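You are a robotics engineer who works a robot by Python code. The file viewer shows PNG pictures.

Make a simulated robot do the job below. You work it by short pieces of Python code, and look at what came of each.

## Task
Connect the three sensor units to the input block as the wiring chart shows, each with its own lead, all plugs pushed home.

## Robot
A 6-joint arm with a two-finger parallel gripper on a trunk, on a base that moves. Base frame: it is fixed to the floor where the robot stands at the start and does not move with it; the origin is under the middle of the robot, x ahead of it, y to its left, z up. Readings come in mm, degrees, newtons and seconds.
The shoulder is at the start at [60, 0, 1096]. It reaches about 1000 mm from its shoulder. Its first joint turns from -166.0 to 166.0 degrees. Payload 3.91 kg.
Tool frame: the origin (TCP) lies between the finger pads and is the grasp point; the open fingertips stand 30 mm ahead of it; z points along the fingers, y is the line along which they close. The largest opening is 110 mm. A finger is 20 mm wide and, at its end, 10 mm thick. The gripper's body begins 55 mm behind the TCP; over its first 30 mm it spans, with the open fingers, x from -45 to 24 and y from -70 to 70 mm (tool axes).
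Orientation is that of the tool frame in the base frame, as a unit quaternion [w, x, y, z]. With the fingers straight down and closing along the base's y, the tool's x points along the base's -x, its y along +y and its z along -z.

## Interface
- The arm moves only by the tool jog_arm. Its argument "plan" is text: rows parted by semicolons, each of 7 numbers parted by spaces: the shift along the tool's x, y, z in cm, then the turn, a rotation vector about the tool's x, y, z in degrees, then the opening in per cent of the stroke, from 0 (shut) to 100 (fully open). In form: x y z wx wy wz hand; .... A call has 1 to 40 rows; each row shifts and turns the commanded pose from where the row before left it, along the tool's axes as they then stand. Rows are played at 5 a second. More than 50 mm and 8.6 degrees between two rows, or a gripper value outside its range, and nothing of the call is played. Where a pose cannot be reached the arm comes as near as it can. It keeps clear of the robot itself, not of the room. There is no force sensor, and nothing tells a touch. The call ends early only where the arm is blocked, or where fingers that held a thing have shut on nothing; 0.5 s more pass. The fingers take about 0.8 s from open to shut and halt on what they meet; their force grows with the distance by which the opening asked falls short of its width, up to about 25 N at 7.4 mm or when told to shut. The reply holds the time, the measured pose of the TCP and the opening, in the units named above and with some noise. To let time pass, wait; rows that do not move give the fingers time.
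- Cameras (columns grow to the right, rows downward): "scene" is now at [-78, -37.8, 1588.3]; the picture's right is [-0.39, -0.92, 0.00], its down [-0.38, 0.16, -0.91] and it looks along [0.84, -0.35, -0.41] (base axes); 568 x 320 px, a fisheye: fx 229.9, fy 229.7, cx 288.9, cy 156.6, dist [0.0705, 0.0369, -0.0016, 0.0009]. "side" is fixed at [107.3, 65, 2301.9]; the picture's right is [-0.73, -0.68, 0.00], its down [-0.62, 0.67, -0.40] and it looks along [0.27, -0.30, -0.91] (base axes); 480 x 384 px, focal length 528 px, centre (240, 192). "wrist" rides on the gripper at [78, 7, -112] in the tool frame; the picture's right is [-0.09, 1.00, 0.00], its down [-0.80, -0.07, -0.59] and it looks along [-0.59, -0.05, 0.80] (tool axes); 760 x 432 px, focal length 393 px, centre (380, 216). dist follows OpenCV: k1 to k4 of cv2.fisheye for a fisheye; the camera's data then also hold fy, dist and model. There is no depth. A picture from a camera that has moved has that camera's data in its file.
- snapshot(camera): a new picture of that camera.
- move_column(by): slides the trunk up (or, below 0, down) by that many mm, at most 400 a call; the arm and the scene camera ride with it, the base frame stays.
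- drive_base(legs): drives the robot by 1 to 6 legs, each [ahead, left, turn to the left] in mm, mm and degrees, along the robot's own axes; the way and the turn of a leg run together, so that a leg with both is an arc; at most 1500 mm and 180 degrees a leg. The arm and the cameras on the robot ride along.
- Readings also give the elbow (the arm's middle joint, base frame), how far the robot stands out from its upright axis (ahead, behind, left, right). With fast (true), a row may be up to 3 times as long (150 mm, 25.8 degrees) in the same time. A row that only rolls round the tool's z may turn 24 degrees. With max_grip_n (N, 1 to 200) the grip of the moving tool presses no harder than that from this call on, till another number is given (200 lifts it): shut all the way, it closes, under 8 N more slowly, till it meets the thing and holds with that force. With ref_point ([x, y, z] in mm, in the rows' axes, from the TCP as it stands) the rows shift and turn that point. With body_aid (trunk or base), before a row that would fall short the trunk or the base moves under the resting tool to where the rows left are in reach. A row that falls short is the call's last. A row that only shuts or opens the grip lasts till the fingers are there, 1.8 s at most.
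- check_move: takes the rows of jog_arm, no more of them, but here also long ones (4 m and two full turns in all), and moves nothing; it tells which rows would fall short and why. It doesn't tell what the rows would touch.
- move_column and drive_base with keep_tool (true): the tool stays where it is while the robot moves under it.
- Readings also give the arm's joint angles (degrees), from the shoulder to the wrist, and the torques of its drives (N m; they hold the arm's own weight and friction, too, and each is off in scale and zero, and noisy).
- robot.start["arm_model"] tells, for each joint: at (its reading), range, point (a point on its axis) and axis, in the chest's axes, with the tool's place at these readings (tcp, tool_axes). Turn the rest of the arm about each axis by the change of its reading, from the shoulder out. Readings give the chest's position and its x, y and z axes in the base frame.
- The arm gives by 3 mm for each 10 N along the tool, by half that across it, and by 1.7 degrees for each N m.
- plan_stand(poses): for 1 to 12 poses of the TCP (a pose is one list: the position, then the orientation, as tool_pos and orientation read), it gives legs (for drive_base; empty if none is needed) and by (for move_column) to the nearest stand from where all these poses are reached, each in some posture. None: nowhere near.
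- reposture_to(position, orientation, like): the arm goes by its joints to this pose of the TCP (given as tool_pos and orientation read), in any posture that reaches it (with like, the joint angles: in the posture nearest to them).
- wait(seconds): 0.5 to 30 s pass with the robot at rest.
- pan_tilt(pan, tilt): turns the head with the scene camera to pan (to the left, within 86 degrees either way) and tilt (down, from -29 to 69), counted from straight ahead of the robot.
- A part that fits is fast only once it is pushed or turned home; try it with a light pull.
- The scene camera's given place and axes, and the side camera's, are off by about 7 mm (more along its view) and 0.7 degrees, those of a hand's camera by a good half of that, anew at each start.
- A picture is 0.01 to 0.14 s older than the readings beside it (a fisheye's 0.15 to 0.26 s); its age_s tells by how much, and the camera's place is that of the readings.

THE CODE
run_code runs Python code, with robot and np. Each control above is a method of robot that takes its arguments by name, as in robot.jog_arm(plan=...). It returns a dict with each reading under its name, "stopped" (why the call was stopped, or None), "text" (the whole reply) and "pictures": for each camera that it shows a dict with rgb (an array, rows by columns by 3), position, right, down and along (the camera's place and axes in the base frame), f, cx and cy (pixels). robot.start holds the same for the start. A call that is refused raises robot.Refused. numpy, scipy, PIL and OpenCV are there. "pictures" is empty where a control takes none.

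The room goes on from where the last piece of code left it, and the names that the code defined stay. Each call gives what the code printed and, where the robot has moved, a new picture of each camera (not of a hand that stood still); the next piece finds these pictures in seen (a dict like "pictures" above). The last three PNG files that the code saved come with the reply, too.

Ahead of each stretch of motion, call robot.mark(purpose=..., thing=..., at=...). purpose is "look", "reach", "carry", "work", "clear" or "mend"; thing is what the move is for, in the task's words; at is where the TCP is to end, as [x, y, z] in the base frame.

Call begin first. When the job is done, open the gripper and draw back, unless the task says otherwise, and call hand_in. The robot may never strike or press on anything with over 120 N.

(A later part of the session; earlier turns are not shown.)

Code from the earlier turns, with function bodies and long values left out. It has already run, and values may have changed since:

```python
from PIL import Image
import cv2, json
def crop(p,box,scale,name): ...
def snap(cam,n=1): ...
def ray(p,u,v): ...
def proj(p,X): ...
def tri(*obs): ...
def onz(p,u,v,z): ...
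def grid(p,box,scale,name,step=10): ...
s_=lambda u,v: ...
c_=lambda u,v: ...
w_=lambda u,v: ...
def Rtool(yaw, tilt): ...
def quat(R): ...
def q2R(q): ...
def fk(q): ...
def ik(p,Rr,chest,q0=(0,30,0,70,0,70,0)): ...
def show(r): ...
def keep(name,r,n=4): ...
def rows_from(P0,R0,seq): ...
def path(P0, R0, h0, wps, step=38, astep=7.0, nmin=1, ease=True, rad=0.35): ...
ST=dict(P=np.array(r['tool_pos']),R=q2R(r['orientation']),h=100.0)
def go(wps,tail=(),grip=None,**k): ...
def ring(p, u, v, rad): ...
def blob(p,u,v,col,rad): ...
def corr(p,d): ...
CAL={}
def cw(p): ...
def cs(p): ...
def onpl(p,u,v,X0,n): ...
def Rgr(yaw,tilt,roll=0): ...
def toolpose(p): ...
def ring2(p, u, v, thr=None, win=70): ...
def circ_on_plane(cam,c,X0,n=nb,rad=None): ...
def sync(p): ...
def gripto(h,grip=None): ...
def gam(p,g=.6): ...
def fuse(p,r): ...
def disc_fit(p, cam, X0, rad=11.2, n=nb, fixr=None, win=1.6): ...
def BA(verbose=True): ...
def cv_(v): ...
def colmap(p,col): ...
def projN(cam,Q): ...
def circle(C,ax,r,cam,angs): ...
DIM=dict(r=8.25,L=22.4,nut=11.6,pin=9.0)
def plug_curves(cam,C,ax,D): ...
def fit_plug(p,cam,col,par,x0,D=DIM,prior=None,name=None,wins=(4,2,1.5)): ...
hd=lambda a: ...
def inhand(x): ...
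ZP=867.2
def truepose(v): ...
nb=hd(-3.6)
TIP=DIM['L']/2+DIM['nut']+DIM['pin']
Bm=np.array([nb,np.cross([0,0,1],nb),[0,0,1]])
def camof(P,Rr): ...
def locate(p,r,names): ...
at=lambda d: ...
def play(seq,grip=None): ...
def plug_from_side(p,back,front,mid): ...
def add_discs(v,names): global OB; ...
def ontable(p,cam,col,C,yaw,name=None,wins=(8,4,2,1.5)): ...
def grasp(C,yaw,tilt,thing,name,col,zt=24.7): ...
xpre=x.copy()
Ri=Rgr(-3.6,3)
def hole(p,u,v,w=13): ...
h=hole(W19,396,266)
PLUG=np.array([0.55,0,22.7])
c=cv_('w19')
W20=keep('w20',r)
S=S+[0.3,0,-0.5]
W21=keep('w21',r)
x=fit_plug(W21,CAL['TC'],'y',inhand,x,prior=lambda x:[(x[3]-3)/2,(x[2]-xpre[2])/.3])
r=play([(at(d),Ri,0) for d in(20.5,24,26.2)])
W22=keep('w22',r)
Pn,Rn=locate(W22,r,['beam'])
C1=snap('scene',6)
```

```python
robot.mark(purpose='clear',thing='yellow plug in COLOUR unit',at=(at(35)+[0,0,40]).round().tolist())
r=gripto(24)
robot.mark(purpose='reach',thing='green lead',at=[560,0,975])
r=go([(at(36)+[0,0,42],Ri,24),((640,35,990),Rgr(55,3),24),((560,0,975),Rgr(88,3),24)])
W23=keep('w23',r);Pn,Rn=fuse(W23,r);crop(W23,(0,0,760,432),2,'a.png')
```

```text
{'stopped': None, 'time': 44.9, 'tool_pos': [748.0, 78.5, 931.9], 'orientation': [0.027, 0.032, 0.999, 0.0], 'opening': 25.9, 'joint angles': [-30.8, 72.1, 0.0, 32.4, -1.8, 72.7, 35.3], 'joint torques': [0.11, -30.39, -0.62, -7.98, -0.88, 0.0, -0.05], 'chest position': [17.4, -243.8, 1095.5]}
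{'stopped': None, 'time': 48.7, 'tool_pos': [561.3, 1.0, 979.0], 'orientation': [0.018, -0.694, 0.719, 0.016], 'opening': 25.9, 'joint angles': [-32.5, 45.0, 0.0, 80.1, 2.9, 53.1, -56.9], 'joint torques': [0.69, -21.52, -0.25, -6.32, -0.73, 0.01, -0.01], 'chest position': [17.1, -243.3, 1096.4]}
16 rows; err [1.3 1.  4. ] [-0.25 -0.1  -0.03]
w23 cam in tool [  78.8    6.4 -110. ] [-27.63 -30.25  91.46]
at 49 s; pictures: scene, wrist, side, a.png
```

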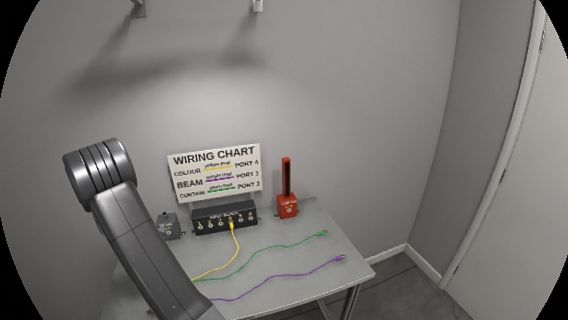

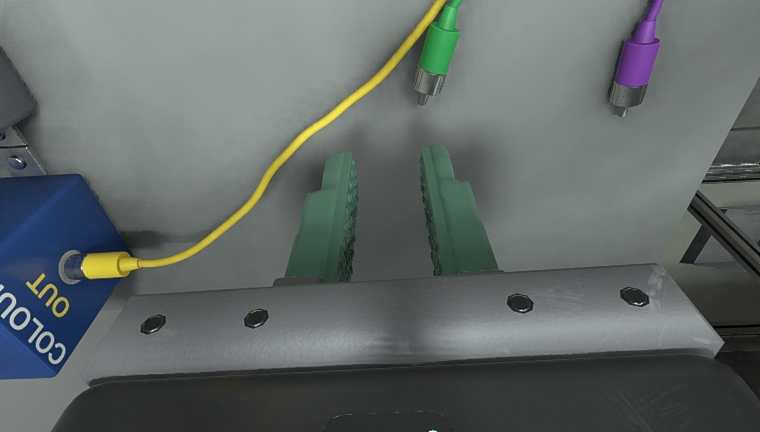

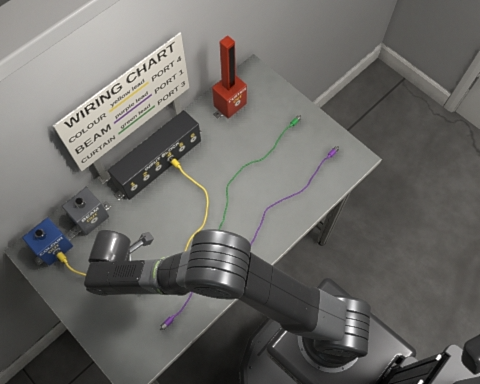

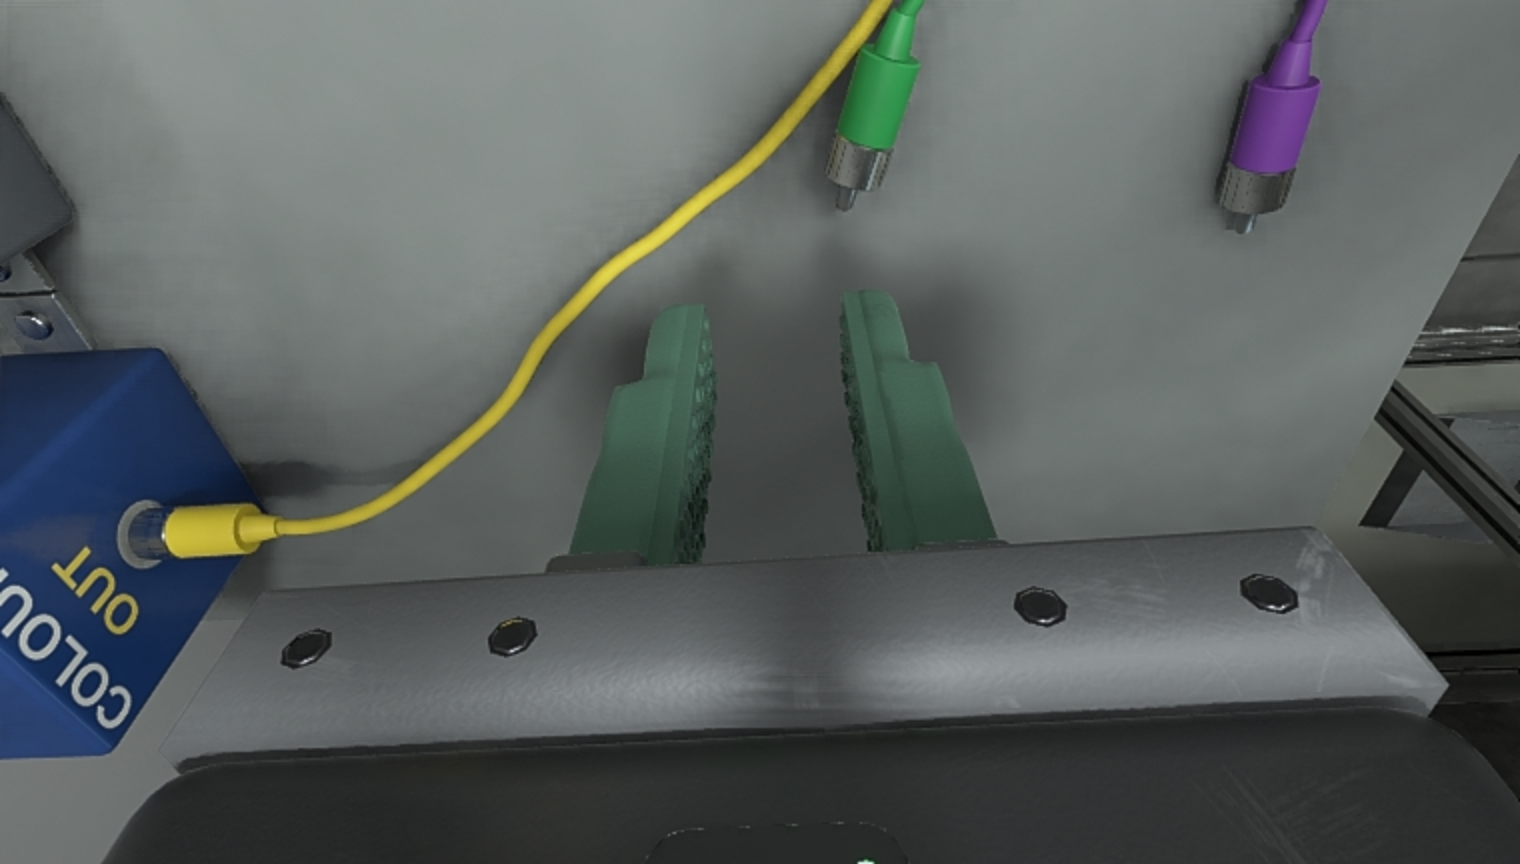

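```python
c=camof(Pn,Rn);a,b=onz(c,445,27,ZP),onz(c,423,102,ZP);yawg=np.degrees(np.arctan2(*(b-a)[[1,0]]))
Cg,yawg=ontable(W23,c,'g',onz(c,438.5,48,ZP),yawg)
a,b=onz(c,643,40,ZP),onz(c,622,115,ZP);yawp=np.degrees(np.arctan2(*(b-a)[[1,0]]))
Cp,yawp=ontable(W23,c,'p',onz(c,637,62,ZP),yawp)
def topview(p,cam,C,yaw,name,z=861.5,k=6,w=80):
    f,l=hd(yaw),hd(yaw+90);jj,ii=np.meshgrid(np.arange(2*w*k),np.arange(2*w*k));Q=np.r_[C[:2],z]+np.outer((ii.ravel()/k-w),f)+np.outer((jj.ravel()/k-w),l)
    uv=projN(cam,Q)-.5;im=cv2.remap(p['rgb'],uv[:,0].reshape(ii.shape).astype(np.float32),uv[:,1].reshape(ii.shape).astype(np.float32),cv2.INTER_LINEAR)
    for sg in(1,-1): cv2.rectangle(im,((w+sg*13)*k,(w-10)*k),((w+sg*23)*k,(w+10)*k),(255,0,0),1)
    for i in range(0,2*w,10):
        for j in range(0,2*w,10): cv2.circle(im,(i*k,j*k),1,(0,0,255),-1)
    Image.fromarray(im).save(name)
topview(W23,c,Cg,yawg,'a.png');grid(W23,(40,230,150,300),9,'b.png')
```

```text
fit [531.14 -18.93  69.94 868.6 ] sd [0.06 0.18 0.32 0.52] rms 1.16 60
fit [424.31   1.41  89.62 867.26] sd [0.16 0.12 0.35 0.26] rms 0.81 60
at 49 s; pictures: a.png, b.png
```

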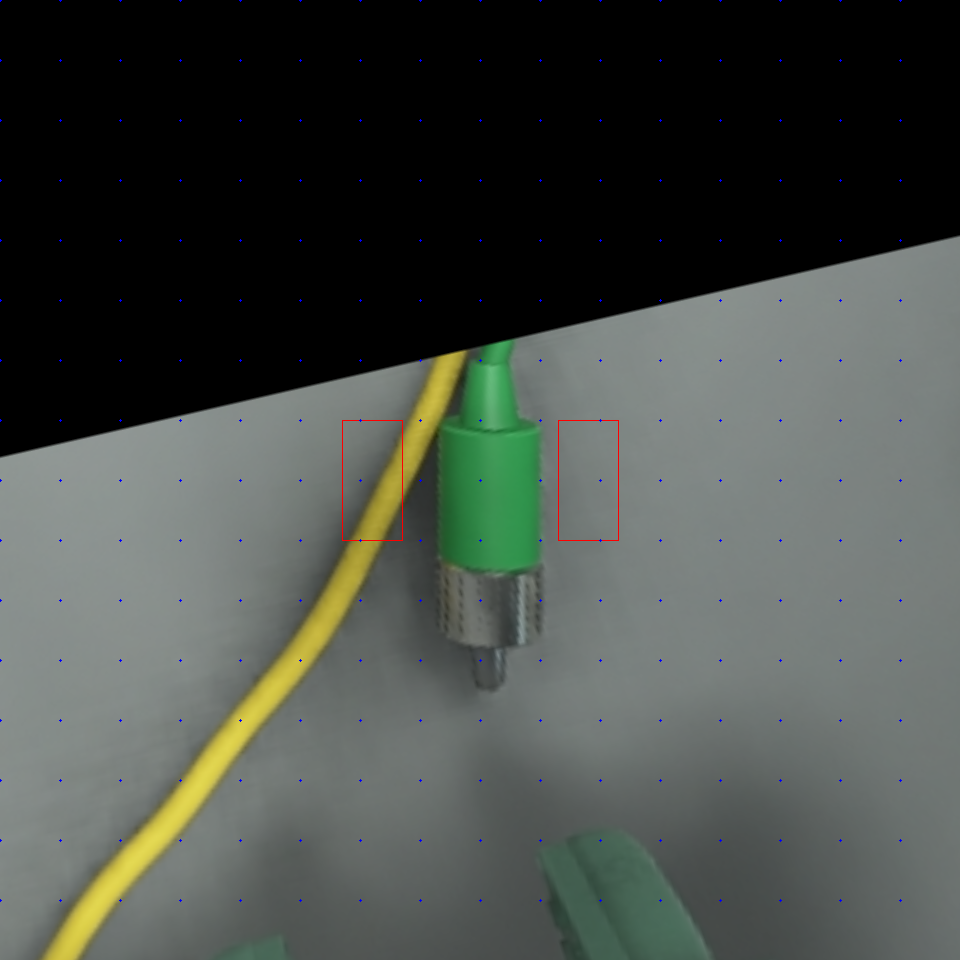

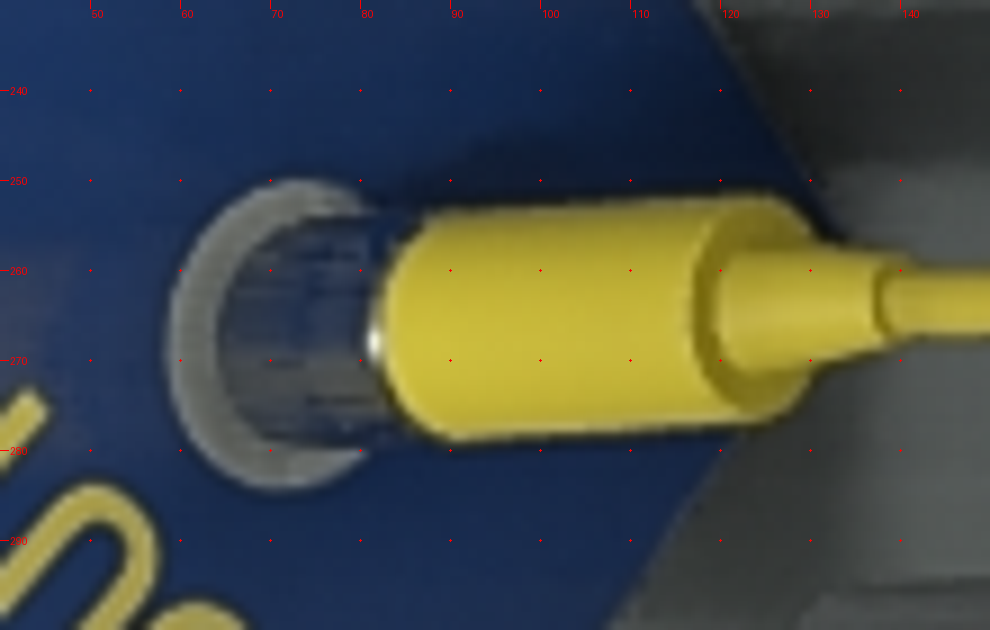

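```python
ST['P'],ST['R']=Pn,Rn
Rg=Rgr(yawg,3);Pg=np.r_[Cg[:2],867]-Rg[:,2]*22.3;Ph=Pg+hd(yawg)*35+[0,0,22]
robot.mark(purpose='reach',thing='green lead',at=Ph.round().tolist())
r=go([(Ph,Rg,24)],step=22)
W24=keep('w24',r);Pn,Rn=fuse(W24,r);c=camof(Pn,Rn)
Cg,yawg=ontable(W24,c,'g',Cg,yawg,'b.png');topview(W24,c,Cg,yawg,'a.png');print(Pn)
```

```text
{'stopped': None, 'time': 50.1, 'tool_pos': [541.3, 13.8, 910.3], 'orientation': [0.022, -0.57, 0.821, 0.015], 'opening': 25.9, 'joint angles': [-35.1, 50.6, 0.0, 84.3, 2.6, 42.5, -36.1], 'joint torques': [0.33, -22.22, -0.63, -5.33, -0.69, -0.03, -0.12], 'chest position': [17.1, -243.1, 1096.4]}
5 rows; err [-1.4  1.  -1. ] [ 0.04 -0.04 -0.4 ]
w24 cam in tool [  78.9    6.5 -110.2] [-27.67 -30.14  91.53]
fit [530.07 -19.5   69.64 867.87] sd [0.05 0.1  0.23 0.26] rms 1.04 60
[541.25  13.32 909.62]
at 50 s; pictures: scene, wrist, side, b.png, a.png
```

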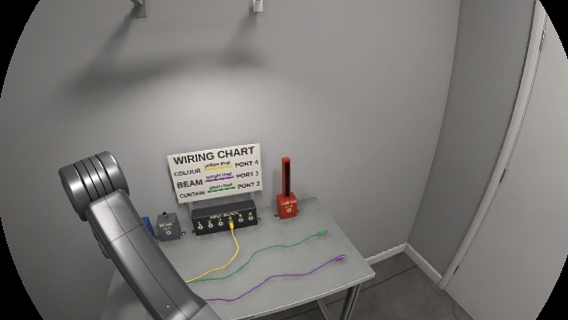

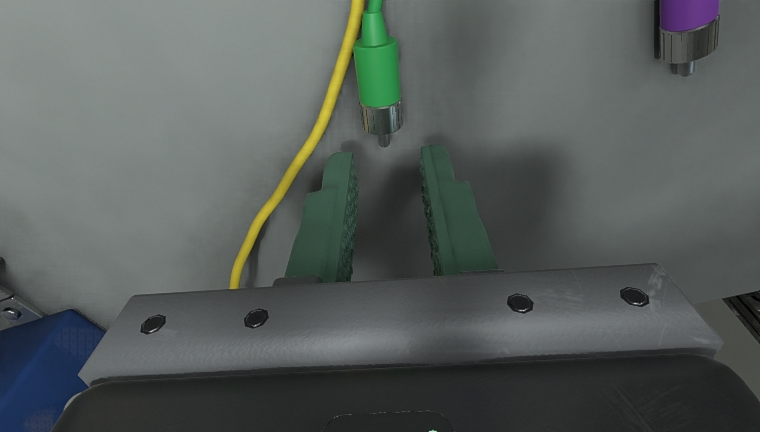

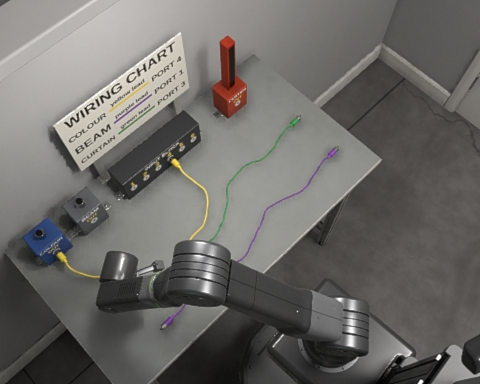

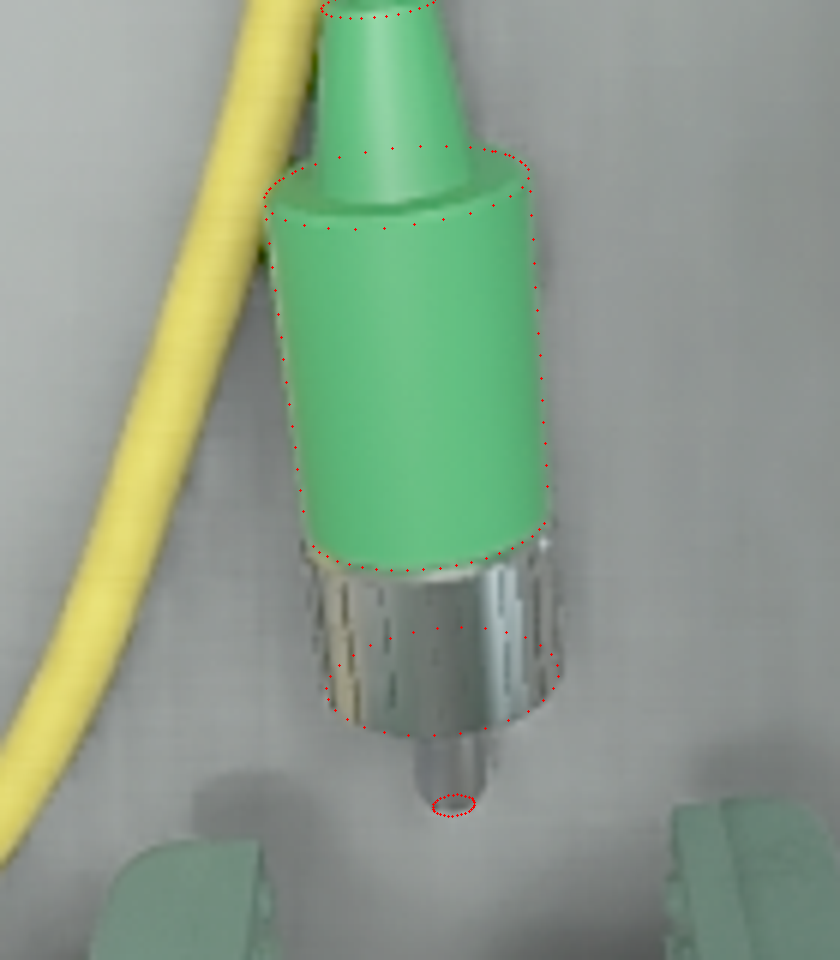

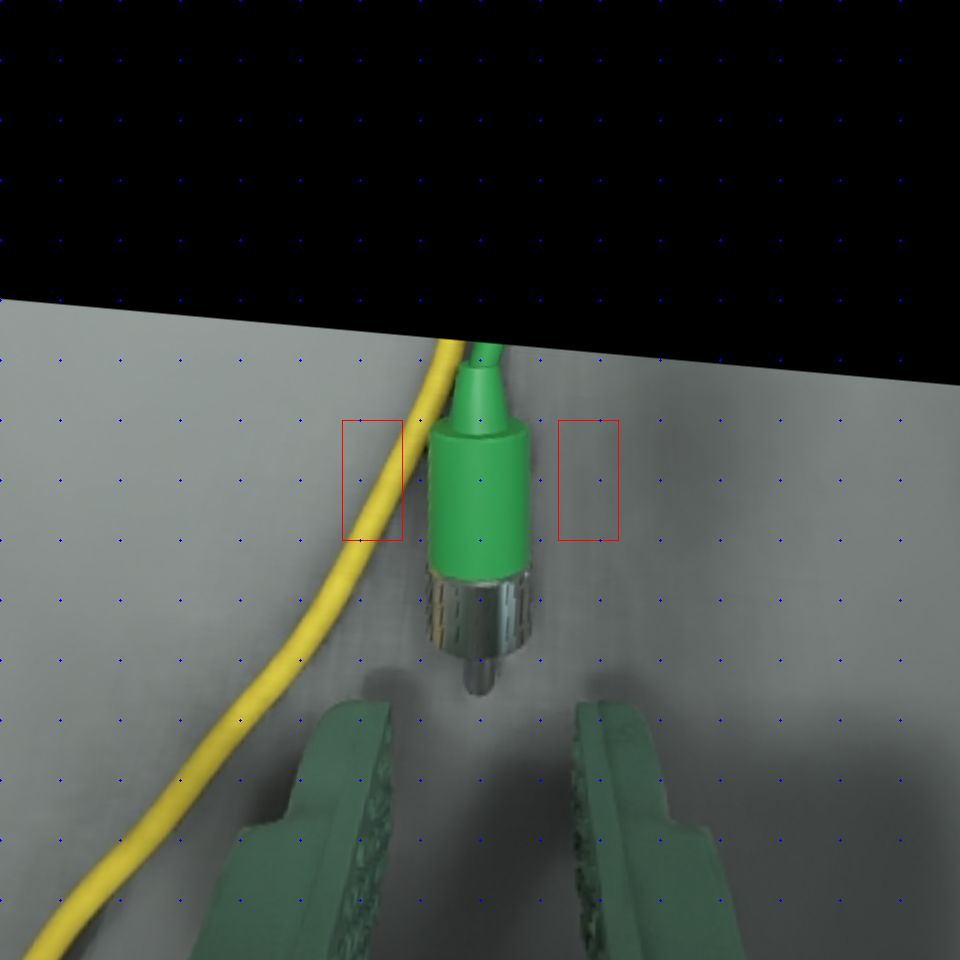

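```python
ST['P'],ST['R']=Pn,Rn
Rg=Rgr(yawg,3);Pg=np.r_[Cg[:2],867]-Rg[:,2]*22.6;f=hd(yawg);l=hd(yawg+90)
robot.mark(purpose='reach',thing='green lead',at=Pg.round().tolist())
r=play([(Pg+f*a+l*b+[0,0,z],Rg,24) for a,b,z in[(35,1,14),(35,1.5,6),(34,1.5,1),(31,1.5,0),(24,1.5,0),(16,1.5,0),(9,1.5,0),(3,1,0),(0,.5,0)]])
W25=keep('w25',r);x=fit_plug(W25,CAL['TC'],'g',inhand,[0,0,23,3,0],prior=lambda x:[(x[3]-3)/.3],name='g.png',wins=(8,4,2,1.5));print(fuse(W25,r)[0])
```

```text
{'stopped': None, 'time': 52.2, 'tool_pos': [530.5, -22.4, 891.0], 'orientation': [0.022, -0.57, 0.821, 0.016], 'opening': 25.9, 'joint angles': [-32.3, 50.9, 0.0, 89.0, 3.2, 37.6, -39.5], 'joint torques': [0.18, -21.61, -0.64, -3.77, -0.67, 0.05, -0.07], 'chest position': [17.1, -243.3, 1096.3]}
9 rows; err [ 1.3 -2.   1.4] [ 0.13  0.02 -0.1 ]
w25 cam in tool [  78.2    6.7 -109.3] [-27.69 -30.19  91.44]
fit [-0.43  2.45 22.47  3.02  0.66] sd [0.15 0.02 0.24 0.29 0.23] rms 0.78 60
[530.51 -22.45 889.94]
at 52 s; pictures: scene, wrist, side, g.png
```

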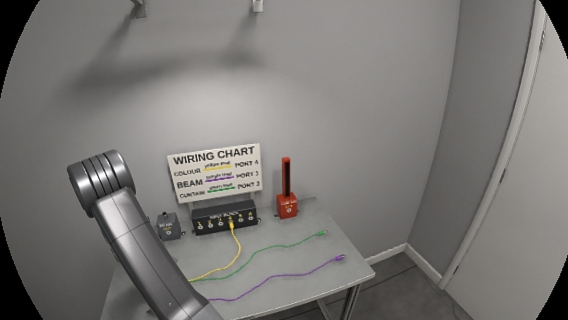

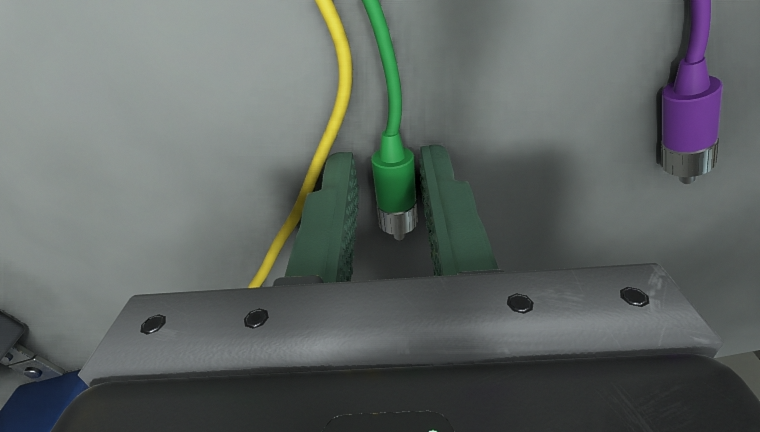

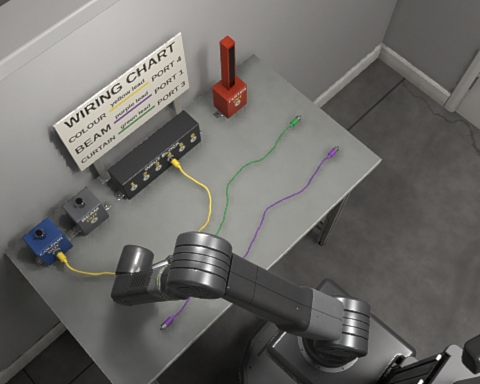

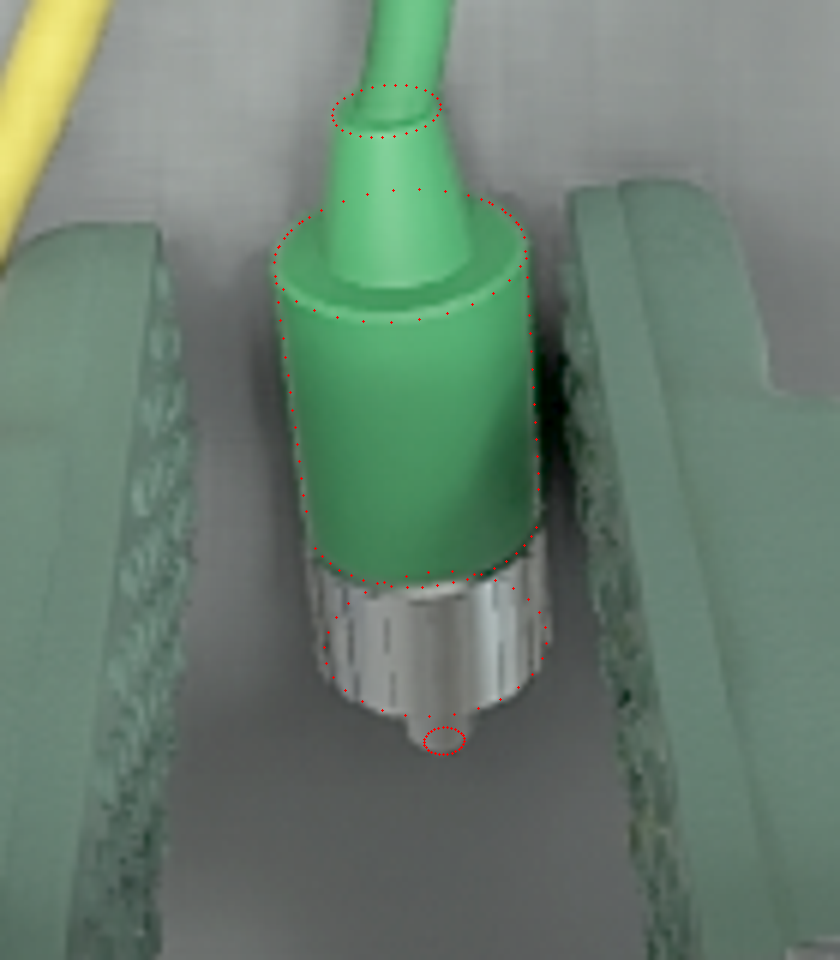

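```python
xpre=x.copy()
r=gripto(0);W26=keep('w26',r,3);grid(gam(W26),(330,110,450,280),6,'g.png')
assert 13.5<r['opening']<17
PLUG=np.array([xpre[0],0,xpre[2]]);Ri=Rgr(-3.6,3);S=CAL['X']['p3']
robot.mark(purpose='carry',thing='green plug to port 3',at=at(TIP+9).round().tolist())
r=go([(ST['P']+[4,3,42],Rgr(yawg-5,3),0),((600,-70,948),Rgr(25,3),0),((650,-200,948),Rgr(2,3),0),((675,-283,934),Ri,0),(at(TIP+9),Ri,0)],step=26,astep=6)
W27=keep('w27',r);grid(gam(W27),(330,110,450,280),6,'b.png')
Pn,Rn=locate(W27,r,['p1','p2','p5','p6']);print('socket - plug centre',Bm@(S-(Pn+Rn@PLUG)))
```

```text
{'stopped': None, 'time': 53.0, 'tool_pos': [530.8, -22.4, 891.1], 'orientation': [0.021, -0.574, 0.818, 0.015], 'opening': 15.1, 'joint angles': [-32.3, 50.9, 0.0, 88.9, 3.1, 37.8, -40.0], 'joint torques': [0.2, -21.93, -0.6, -4.46, -0.6, -0.03, -0.06], 'chest position': [17.1, -243.2, 1096.3]}
w26 cam in tool [  77.8    5.  -110. ] [-27.77 -30.12  91.49]
{'stopped': None, 'time': 57.9, 'tool_pos': [715.7, -286.7, 927.9], 'orientation': [0.028, 0.03, 0.999, 0.0], 'opening': 15.2, 'joint angles': [-1.8, 58.8, 0.0, 62.2, -0.1, 55.7, 5.6], 'joint torques': [0.17, -25.75, -0.57, -6.47, -0.83, -0.03, -0.09], 'chest position': [18.3, -244.4, 1095.6]}
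21 rows; err [ 3.   0.3 -1.2] [ 0.08 -0.21  0.16]
w27 cam in tool [  77.     5.6 -109.9] [-27.59 -30.05  91.55]
p1 [ 760.62 -199.72  907.77] 11.1 0.06 90
p2 [ 757.8  -245.47  907.57] 11.08 0.06 90
p5 [ 749.22 -383.39  907.06] 11.19 0.06 90
p6 [ 746.36 -429.58  906.83] 11.25 0.06 90
shift [-0.36  1.73 -0.24 -0.06  0.01  0.14] cost 4.3
socket - plug centre [37.89 -1.66  2.31]
at 58 s; pictures: scene, wrist, side, g.png, b.png
```

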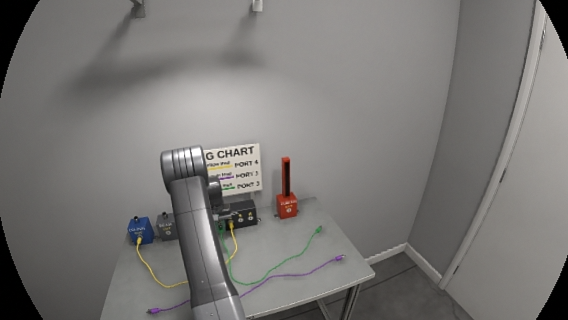

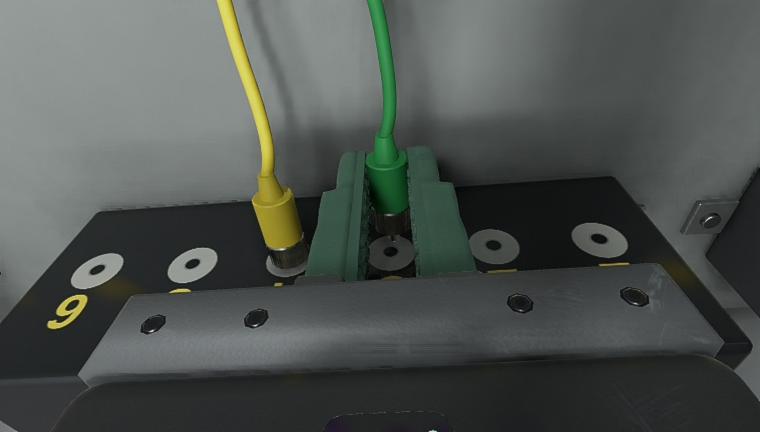

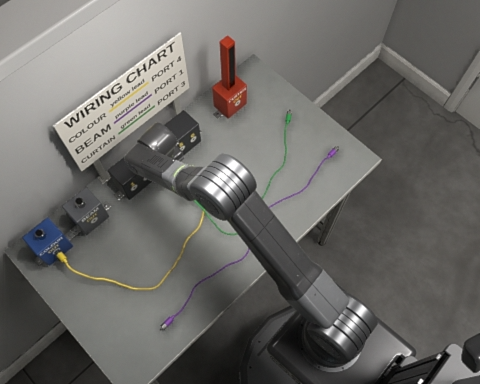

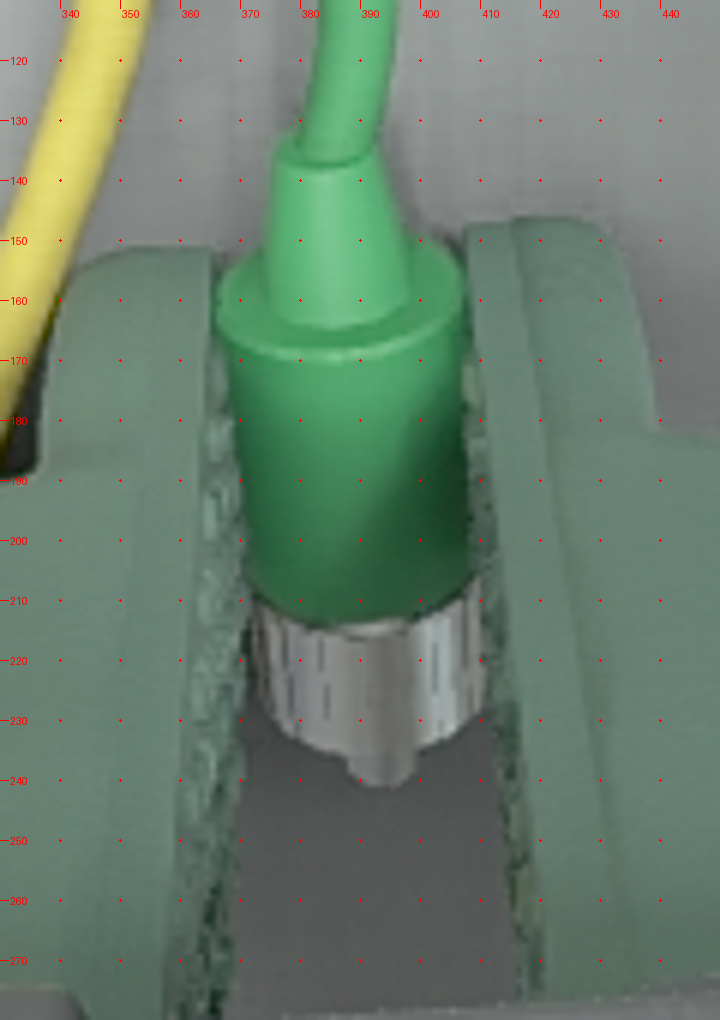

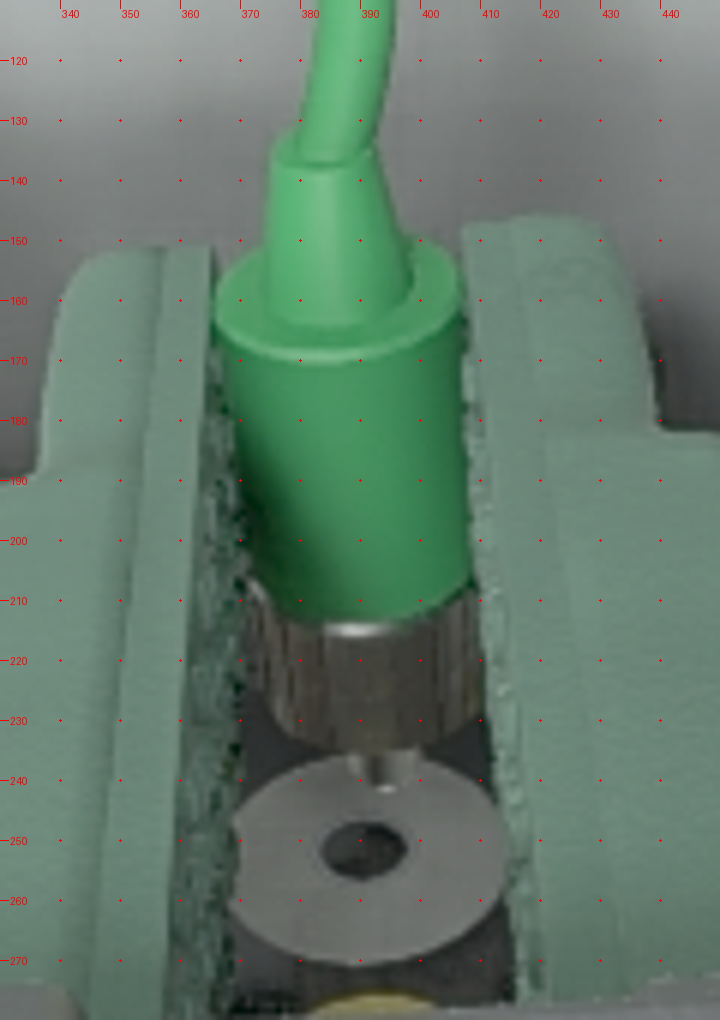

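```python
def seated(p,cam,col,S,name=None):
    def par(x):
        return S-nb*x[0]+Bm[1]*x[1]+Bm[2]*x[2],(nb+Bm[1]*np.radians(x[3])+Bm[2]*np.radians(x[4]))/np.linalg.norm([1,np.radians(x[3]),np.radians(x[4])]),DIM
    return fit_plug(p,cam,col,par,[23.5,0,0,0,0],prior=lambda x:[x[1]/.3,x[2]/.1,x[3]/1,x[4]/1],name=name)
seated(W27,camof(Pn,Rn),'y',CAL['X']['p4'],'a.png')
ST['P'],ST['R']=Pn,Rn
robot.mark(purpose='work',thing='green plug into port 3',at=at(24).round().tolist())
r=play([(at(d),Ri,0) for d in(35.5,33.5,31,28,25,22,19,17)])
W28=keep('w28',r);grid(gam(W28),(330,120,450,270),7,'b.png')
Pn,Rn=locate(W28,r,['p1','p2','p5','p6']);d=Bm@(S-(Pn+Rn@PLUG));print('socket - plug centre',d)
```

```text
fit [25.04  0.64  0.37 -0.7   1.58] sd [0.24 0.12 0.29 0.47 1.06] rms 0.93 60
{'stopped': None, 'time': 59.9, 'tool_pos': [729.8, -289.7, 931.7], 'orientation': [0.016, 0.033, 0.999, 0.003], 'opening': 15.1, 'joint angles': [-1.4, 60.8, 0.0, 57.1, 0.1, 60.3, 5.3], 'joint torques': [2.46, -27.16, -0.77, -13.39, -2.17, -4.37, -0.06], 'chest position': [14.8, -244.0, 1096.2]}
8 rows; err [-6.7 -1.2  2.6] [ 0.48  1.15 -0.17]
w28 cam in tool [  79.9    7.5 -110.5] [-27.48 -30.2   91.27]
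p1 [ 760.7  -198.57  906.63] 11.19 0.05 90
p2 [ 757.85 -244.61  906.57] 11.17 0.06 90
p5 [ 749.25 -382.95  906.35] 11.24 0.06 90
p6 [ 746.39 -429.03  906.37] 11.28 0.06 90
shift [ 0.06  1.06  0.19 -0.02  0.    0.04] cost 1.1
socket - plug centre [25.1   0.17 -2.22]
at 60 s; pictures: scene, wrist, side, a.png, b.png
```

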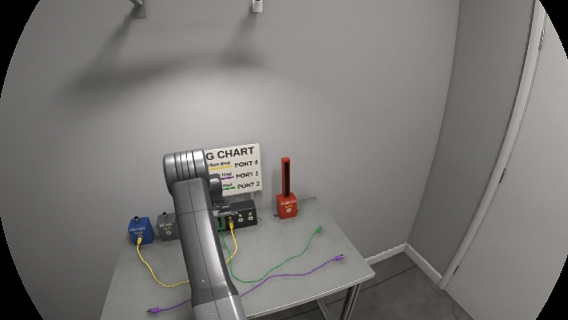

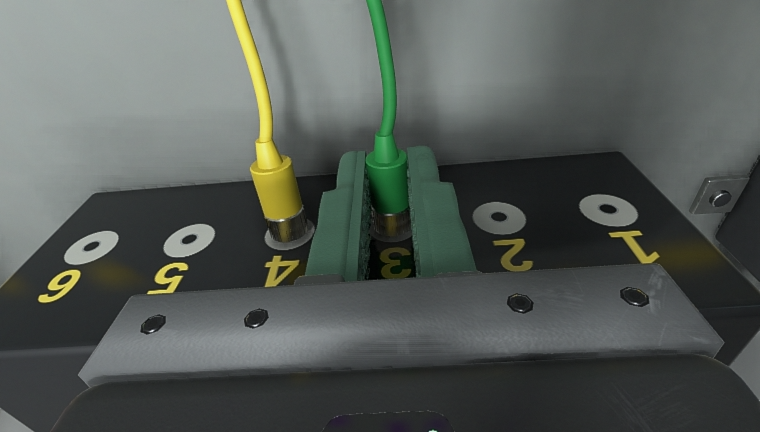

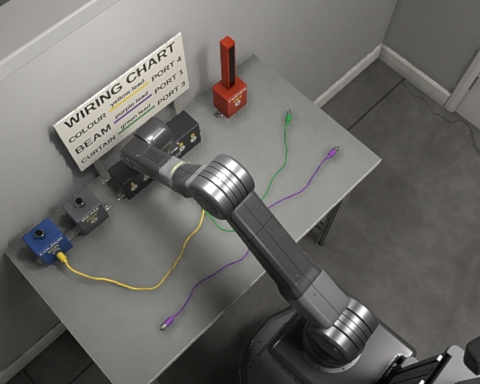

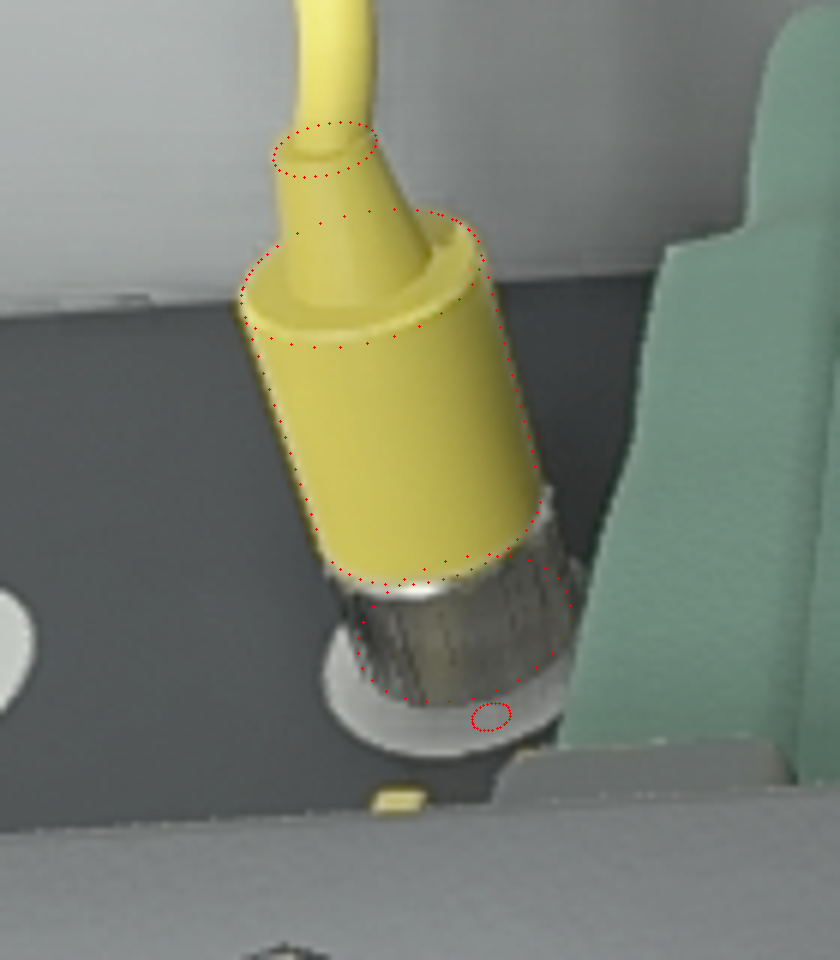

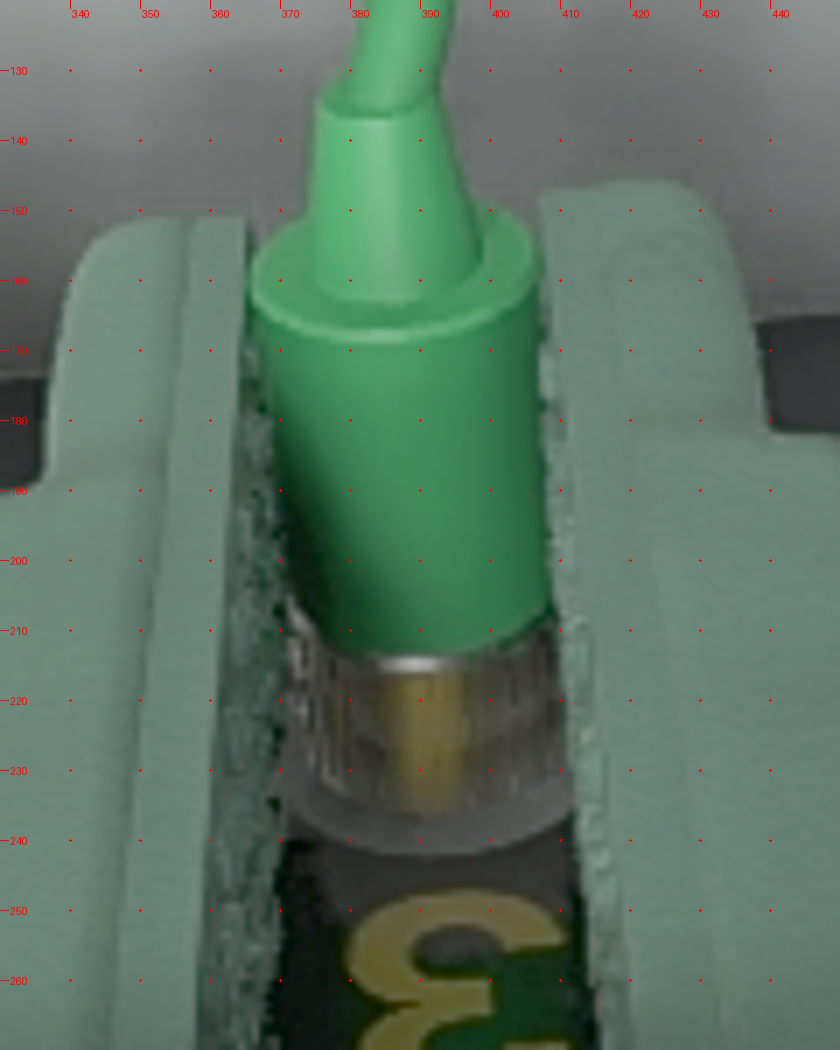

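```python
robot.mark(purpose='work',thing='green plug in port 3, light pull',at=at(25).round().tolist())
r=play([(at(d),Ri,0) for d in(21,25,27.5)])
W29=keep('w29',r);grid(gam(W29),(240,120,450,270),5,'b.png')
Pn,Rn=locate(W29,r,['p1','p2','p5','p6']);d=Bm@(S-(Pn+Rn@PLUG));print('socket - plug centre',d)
S3=snap('side',6);grid(S3,(240,80,360,200),8,'c.png')
```

```text
{'stopped': None, 'time': 60.7, 'tool_pos': [728.0, -289.1, 931.4], 'orientation': [0.027, 0.032, 0.999, 0.0], 'opening': 15.1, 'joint angles': [-1.6, 59.8, 0.0, 59.2, -0.1, 57.9, 5.5], 'joint torques': [2.72, -25.06, -0.63, -5.34, -1.12, 0.49, -0.06], 'chest position': [18.6, -244.3, 1096.9]}
3 rows; err [ 2.  -1.3  2.3] [ 0.09 -0.1  -0.07]
w29 cam in tool [  77.7    6.  -111.1] [-27.65 -29.99  91.45]
p1 [ 760.7  -198.46  906.75] 11.2 0.03 90
p2 [ 757.84 -244.68  906.86] 11.18 0.05 90
p5 [ 749.25 -383.03  907.3 ] 11.2 0.06 90
p6 [ 746.39 -429.    907.44] 11.21 0.05 90
shift [ 0.2   1.22 -0.47  0.07 -0.   -0.08] cost 2.2
socket - plug centre [25.25  0.1  -1.58]
at 61 s; pictures: scene, wrist, side, b.png, c.png
```

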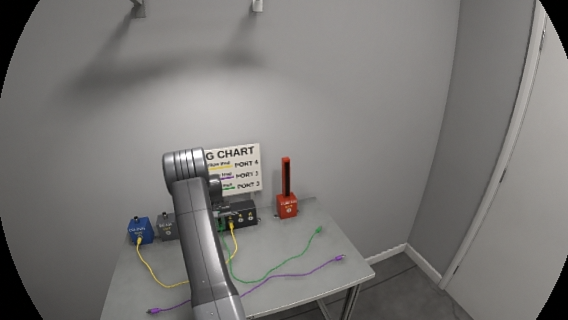

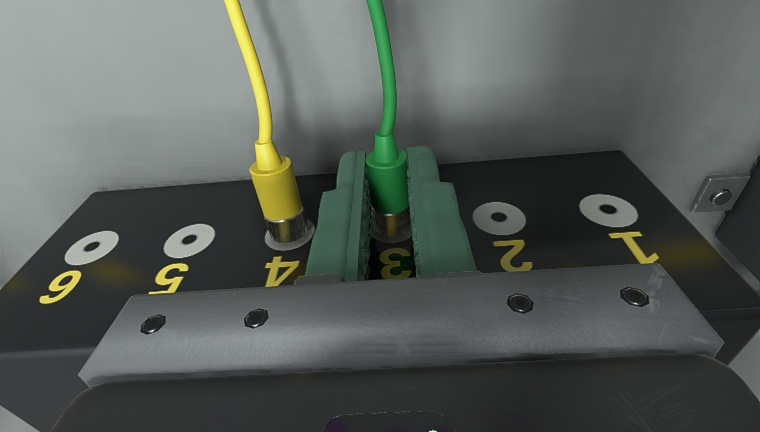

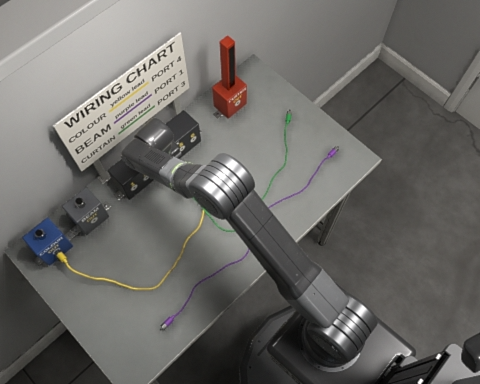

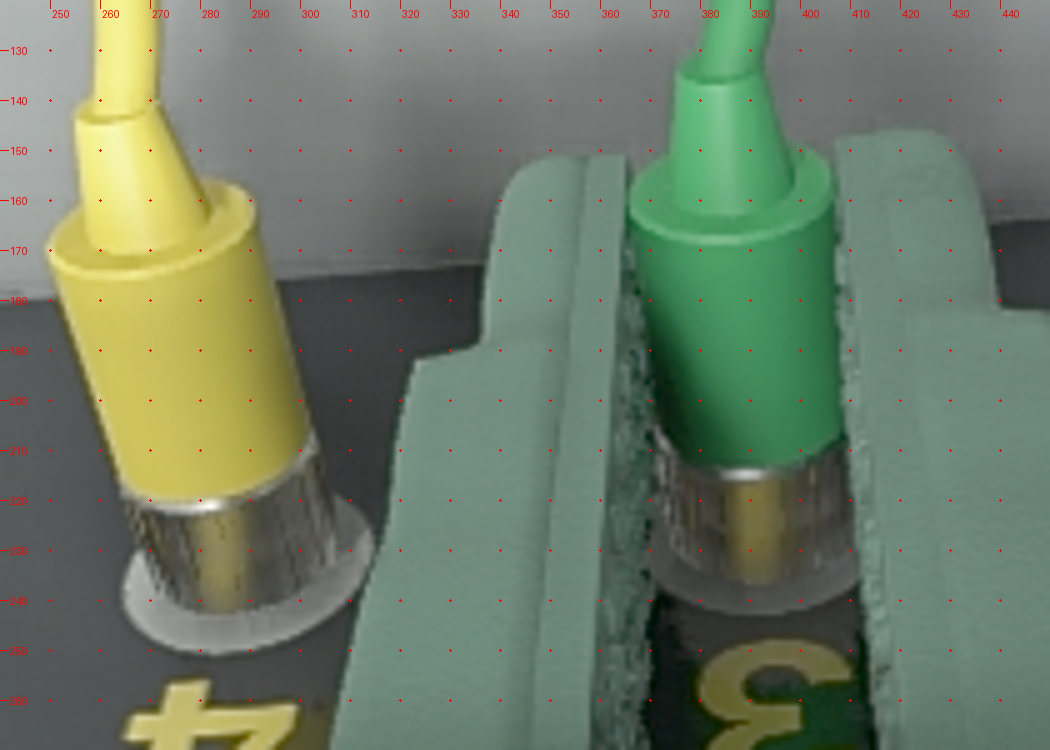

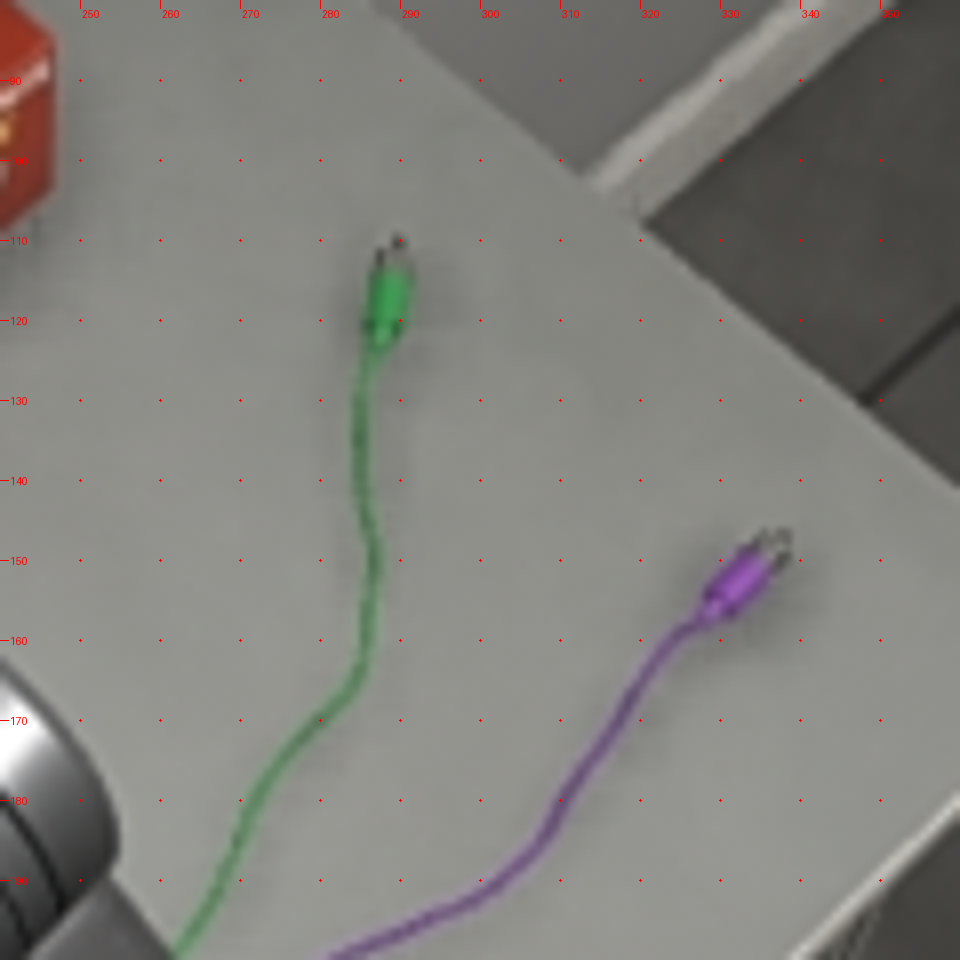

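```python
Cg,yawg=plug_from_side(S3,(287,124),(290,109.3),(288.4,117.6));print(Cg,yawg)
robot.mark(purpose='clear',thing='green plug in port 3',at=(at(35)+[0,0,45]).round().tolist())
r=gripto(23)
Rg=Rgr(yawg,6);Ph=Cg-Rg[:,2]*(22.5+35)
robot.mark(purpose='reach',thing='green lead, other plug',at=Ph.round().tolist())
r=go([(at(36)+[0,0,50],Ri,23),(Ph+[5,30,45],Rgr(yawg+4,6),26),(Ph,Rg,26)])
W30=keep('w30',r);Pn,Rn=fuse(W30,r)
Cg,yawg=ontable(W30,camof(Pn,Rn),'g',Cg,yawg,'b.png',wins=(10,5,2,1.5))
```

```text
[ 597.52 -699.67  867.2 ] -59.55020191439352
{'stopped': None, 'time': 61.7, 'tool_pos': [724.4, -289.8, 931.6], 'orientation': [0.026, 0.032, 0.999, 0.001], 'opening': 25.2, 'joint angles': [-1.5, 59.6, 0.0, 59.6, -0.1, 57.7, 5.4], 'joint torques': [0.51, -26.57, -0.29, -6.74, -0.86, -0.04, -0.1], 'chest position': [18.1, -244.6, 1096.9]}
{'stopped': None, 'time': 65.2, 'tool_pos': [591.2, -697.2, 927.0], 'orientation': [0.044, 0.495, 0.867, -0.027], 'opening': 28.1, 'joint angles': [35.4, 63.0, 0.0, 53.6, -3.1, 57.9, 25.9], 'joint torques': [0.01, -28.28, -0.52, -6.78, -1.03, -0.25, -0.09], 'chest position': [17.0, -246.5, 1096.4]}
15 rows; err [-3.3 -2.7  2.6] [-0.02  0.2   0.09]
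w30 cam in tool [  77.6    7.  -110.7] [-27.77 -30.12  91.59]
fit [ 594.76 -697.82  -58.35  867.54] sd [0.08 0.15 0.27 0.27] rms 0.53 60
at 65 s; pictures: scene, wrist, side, b.png
```

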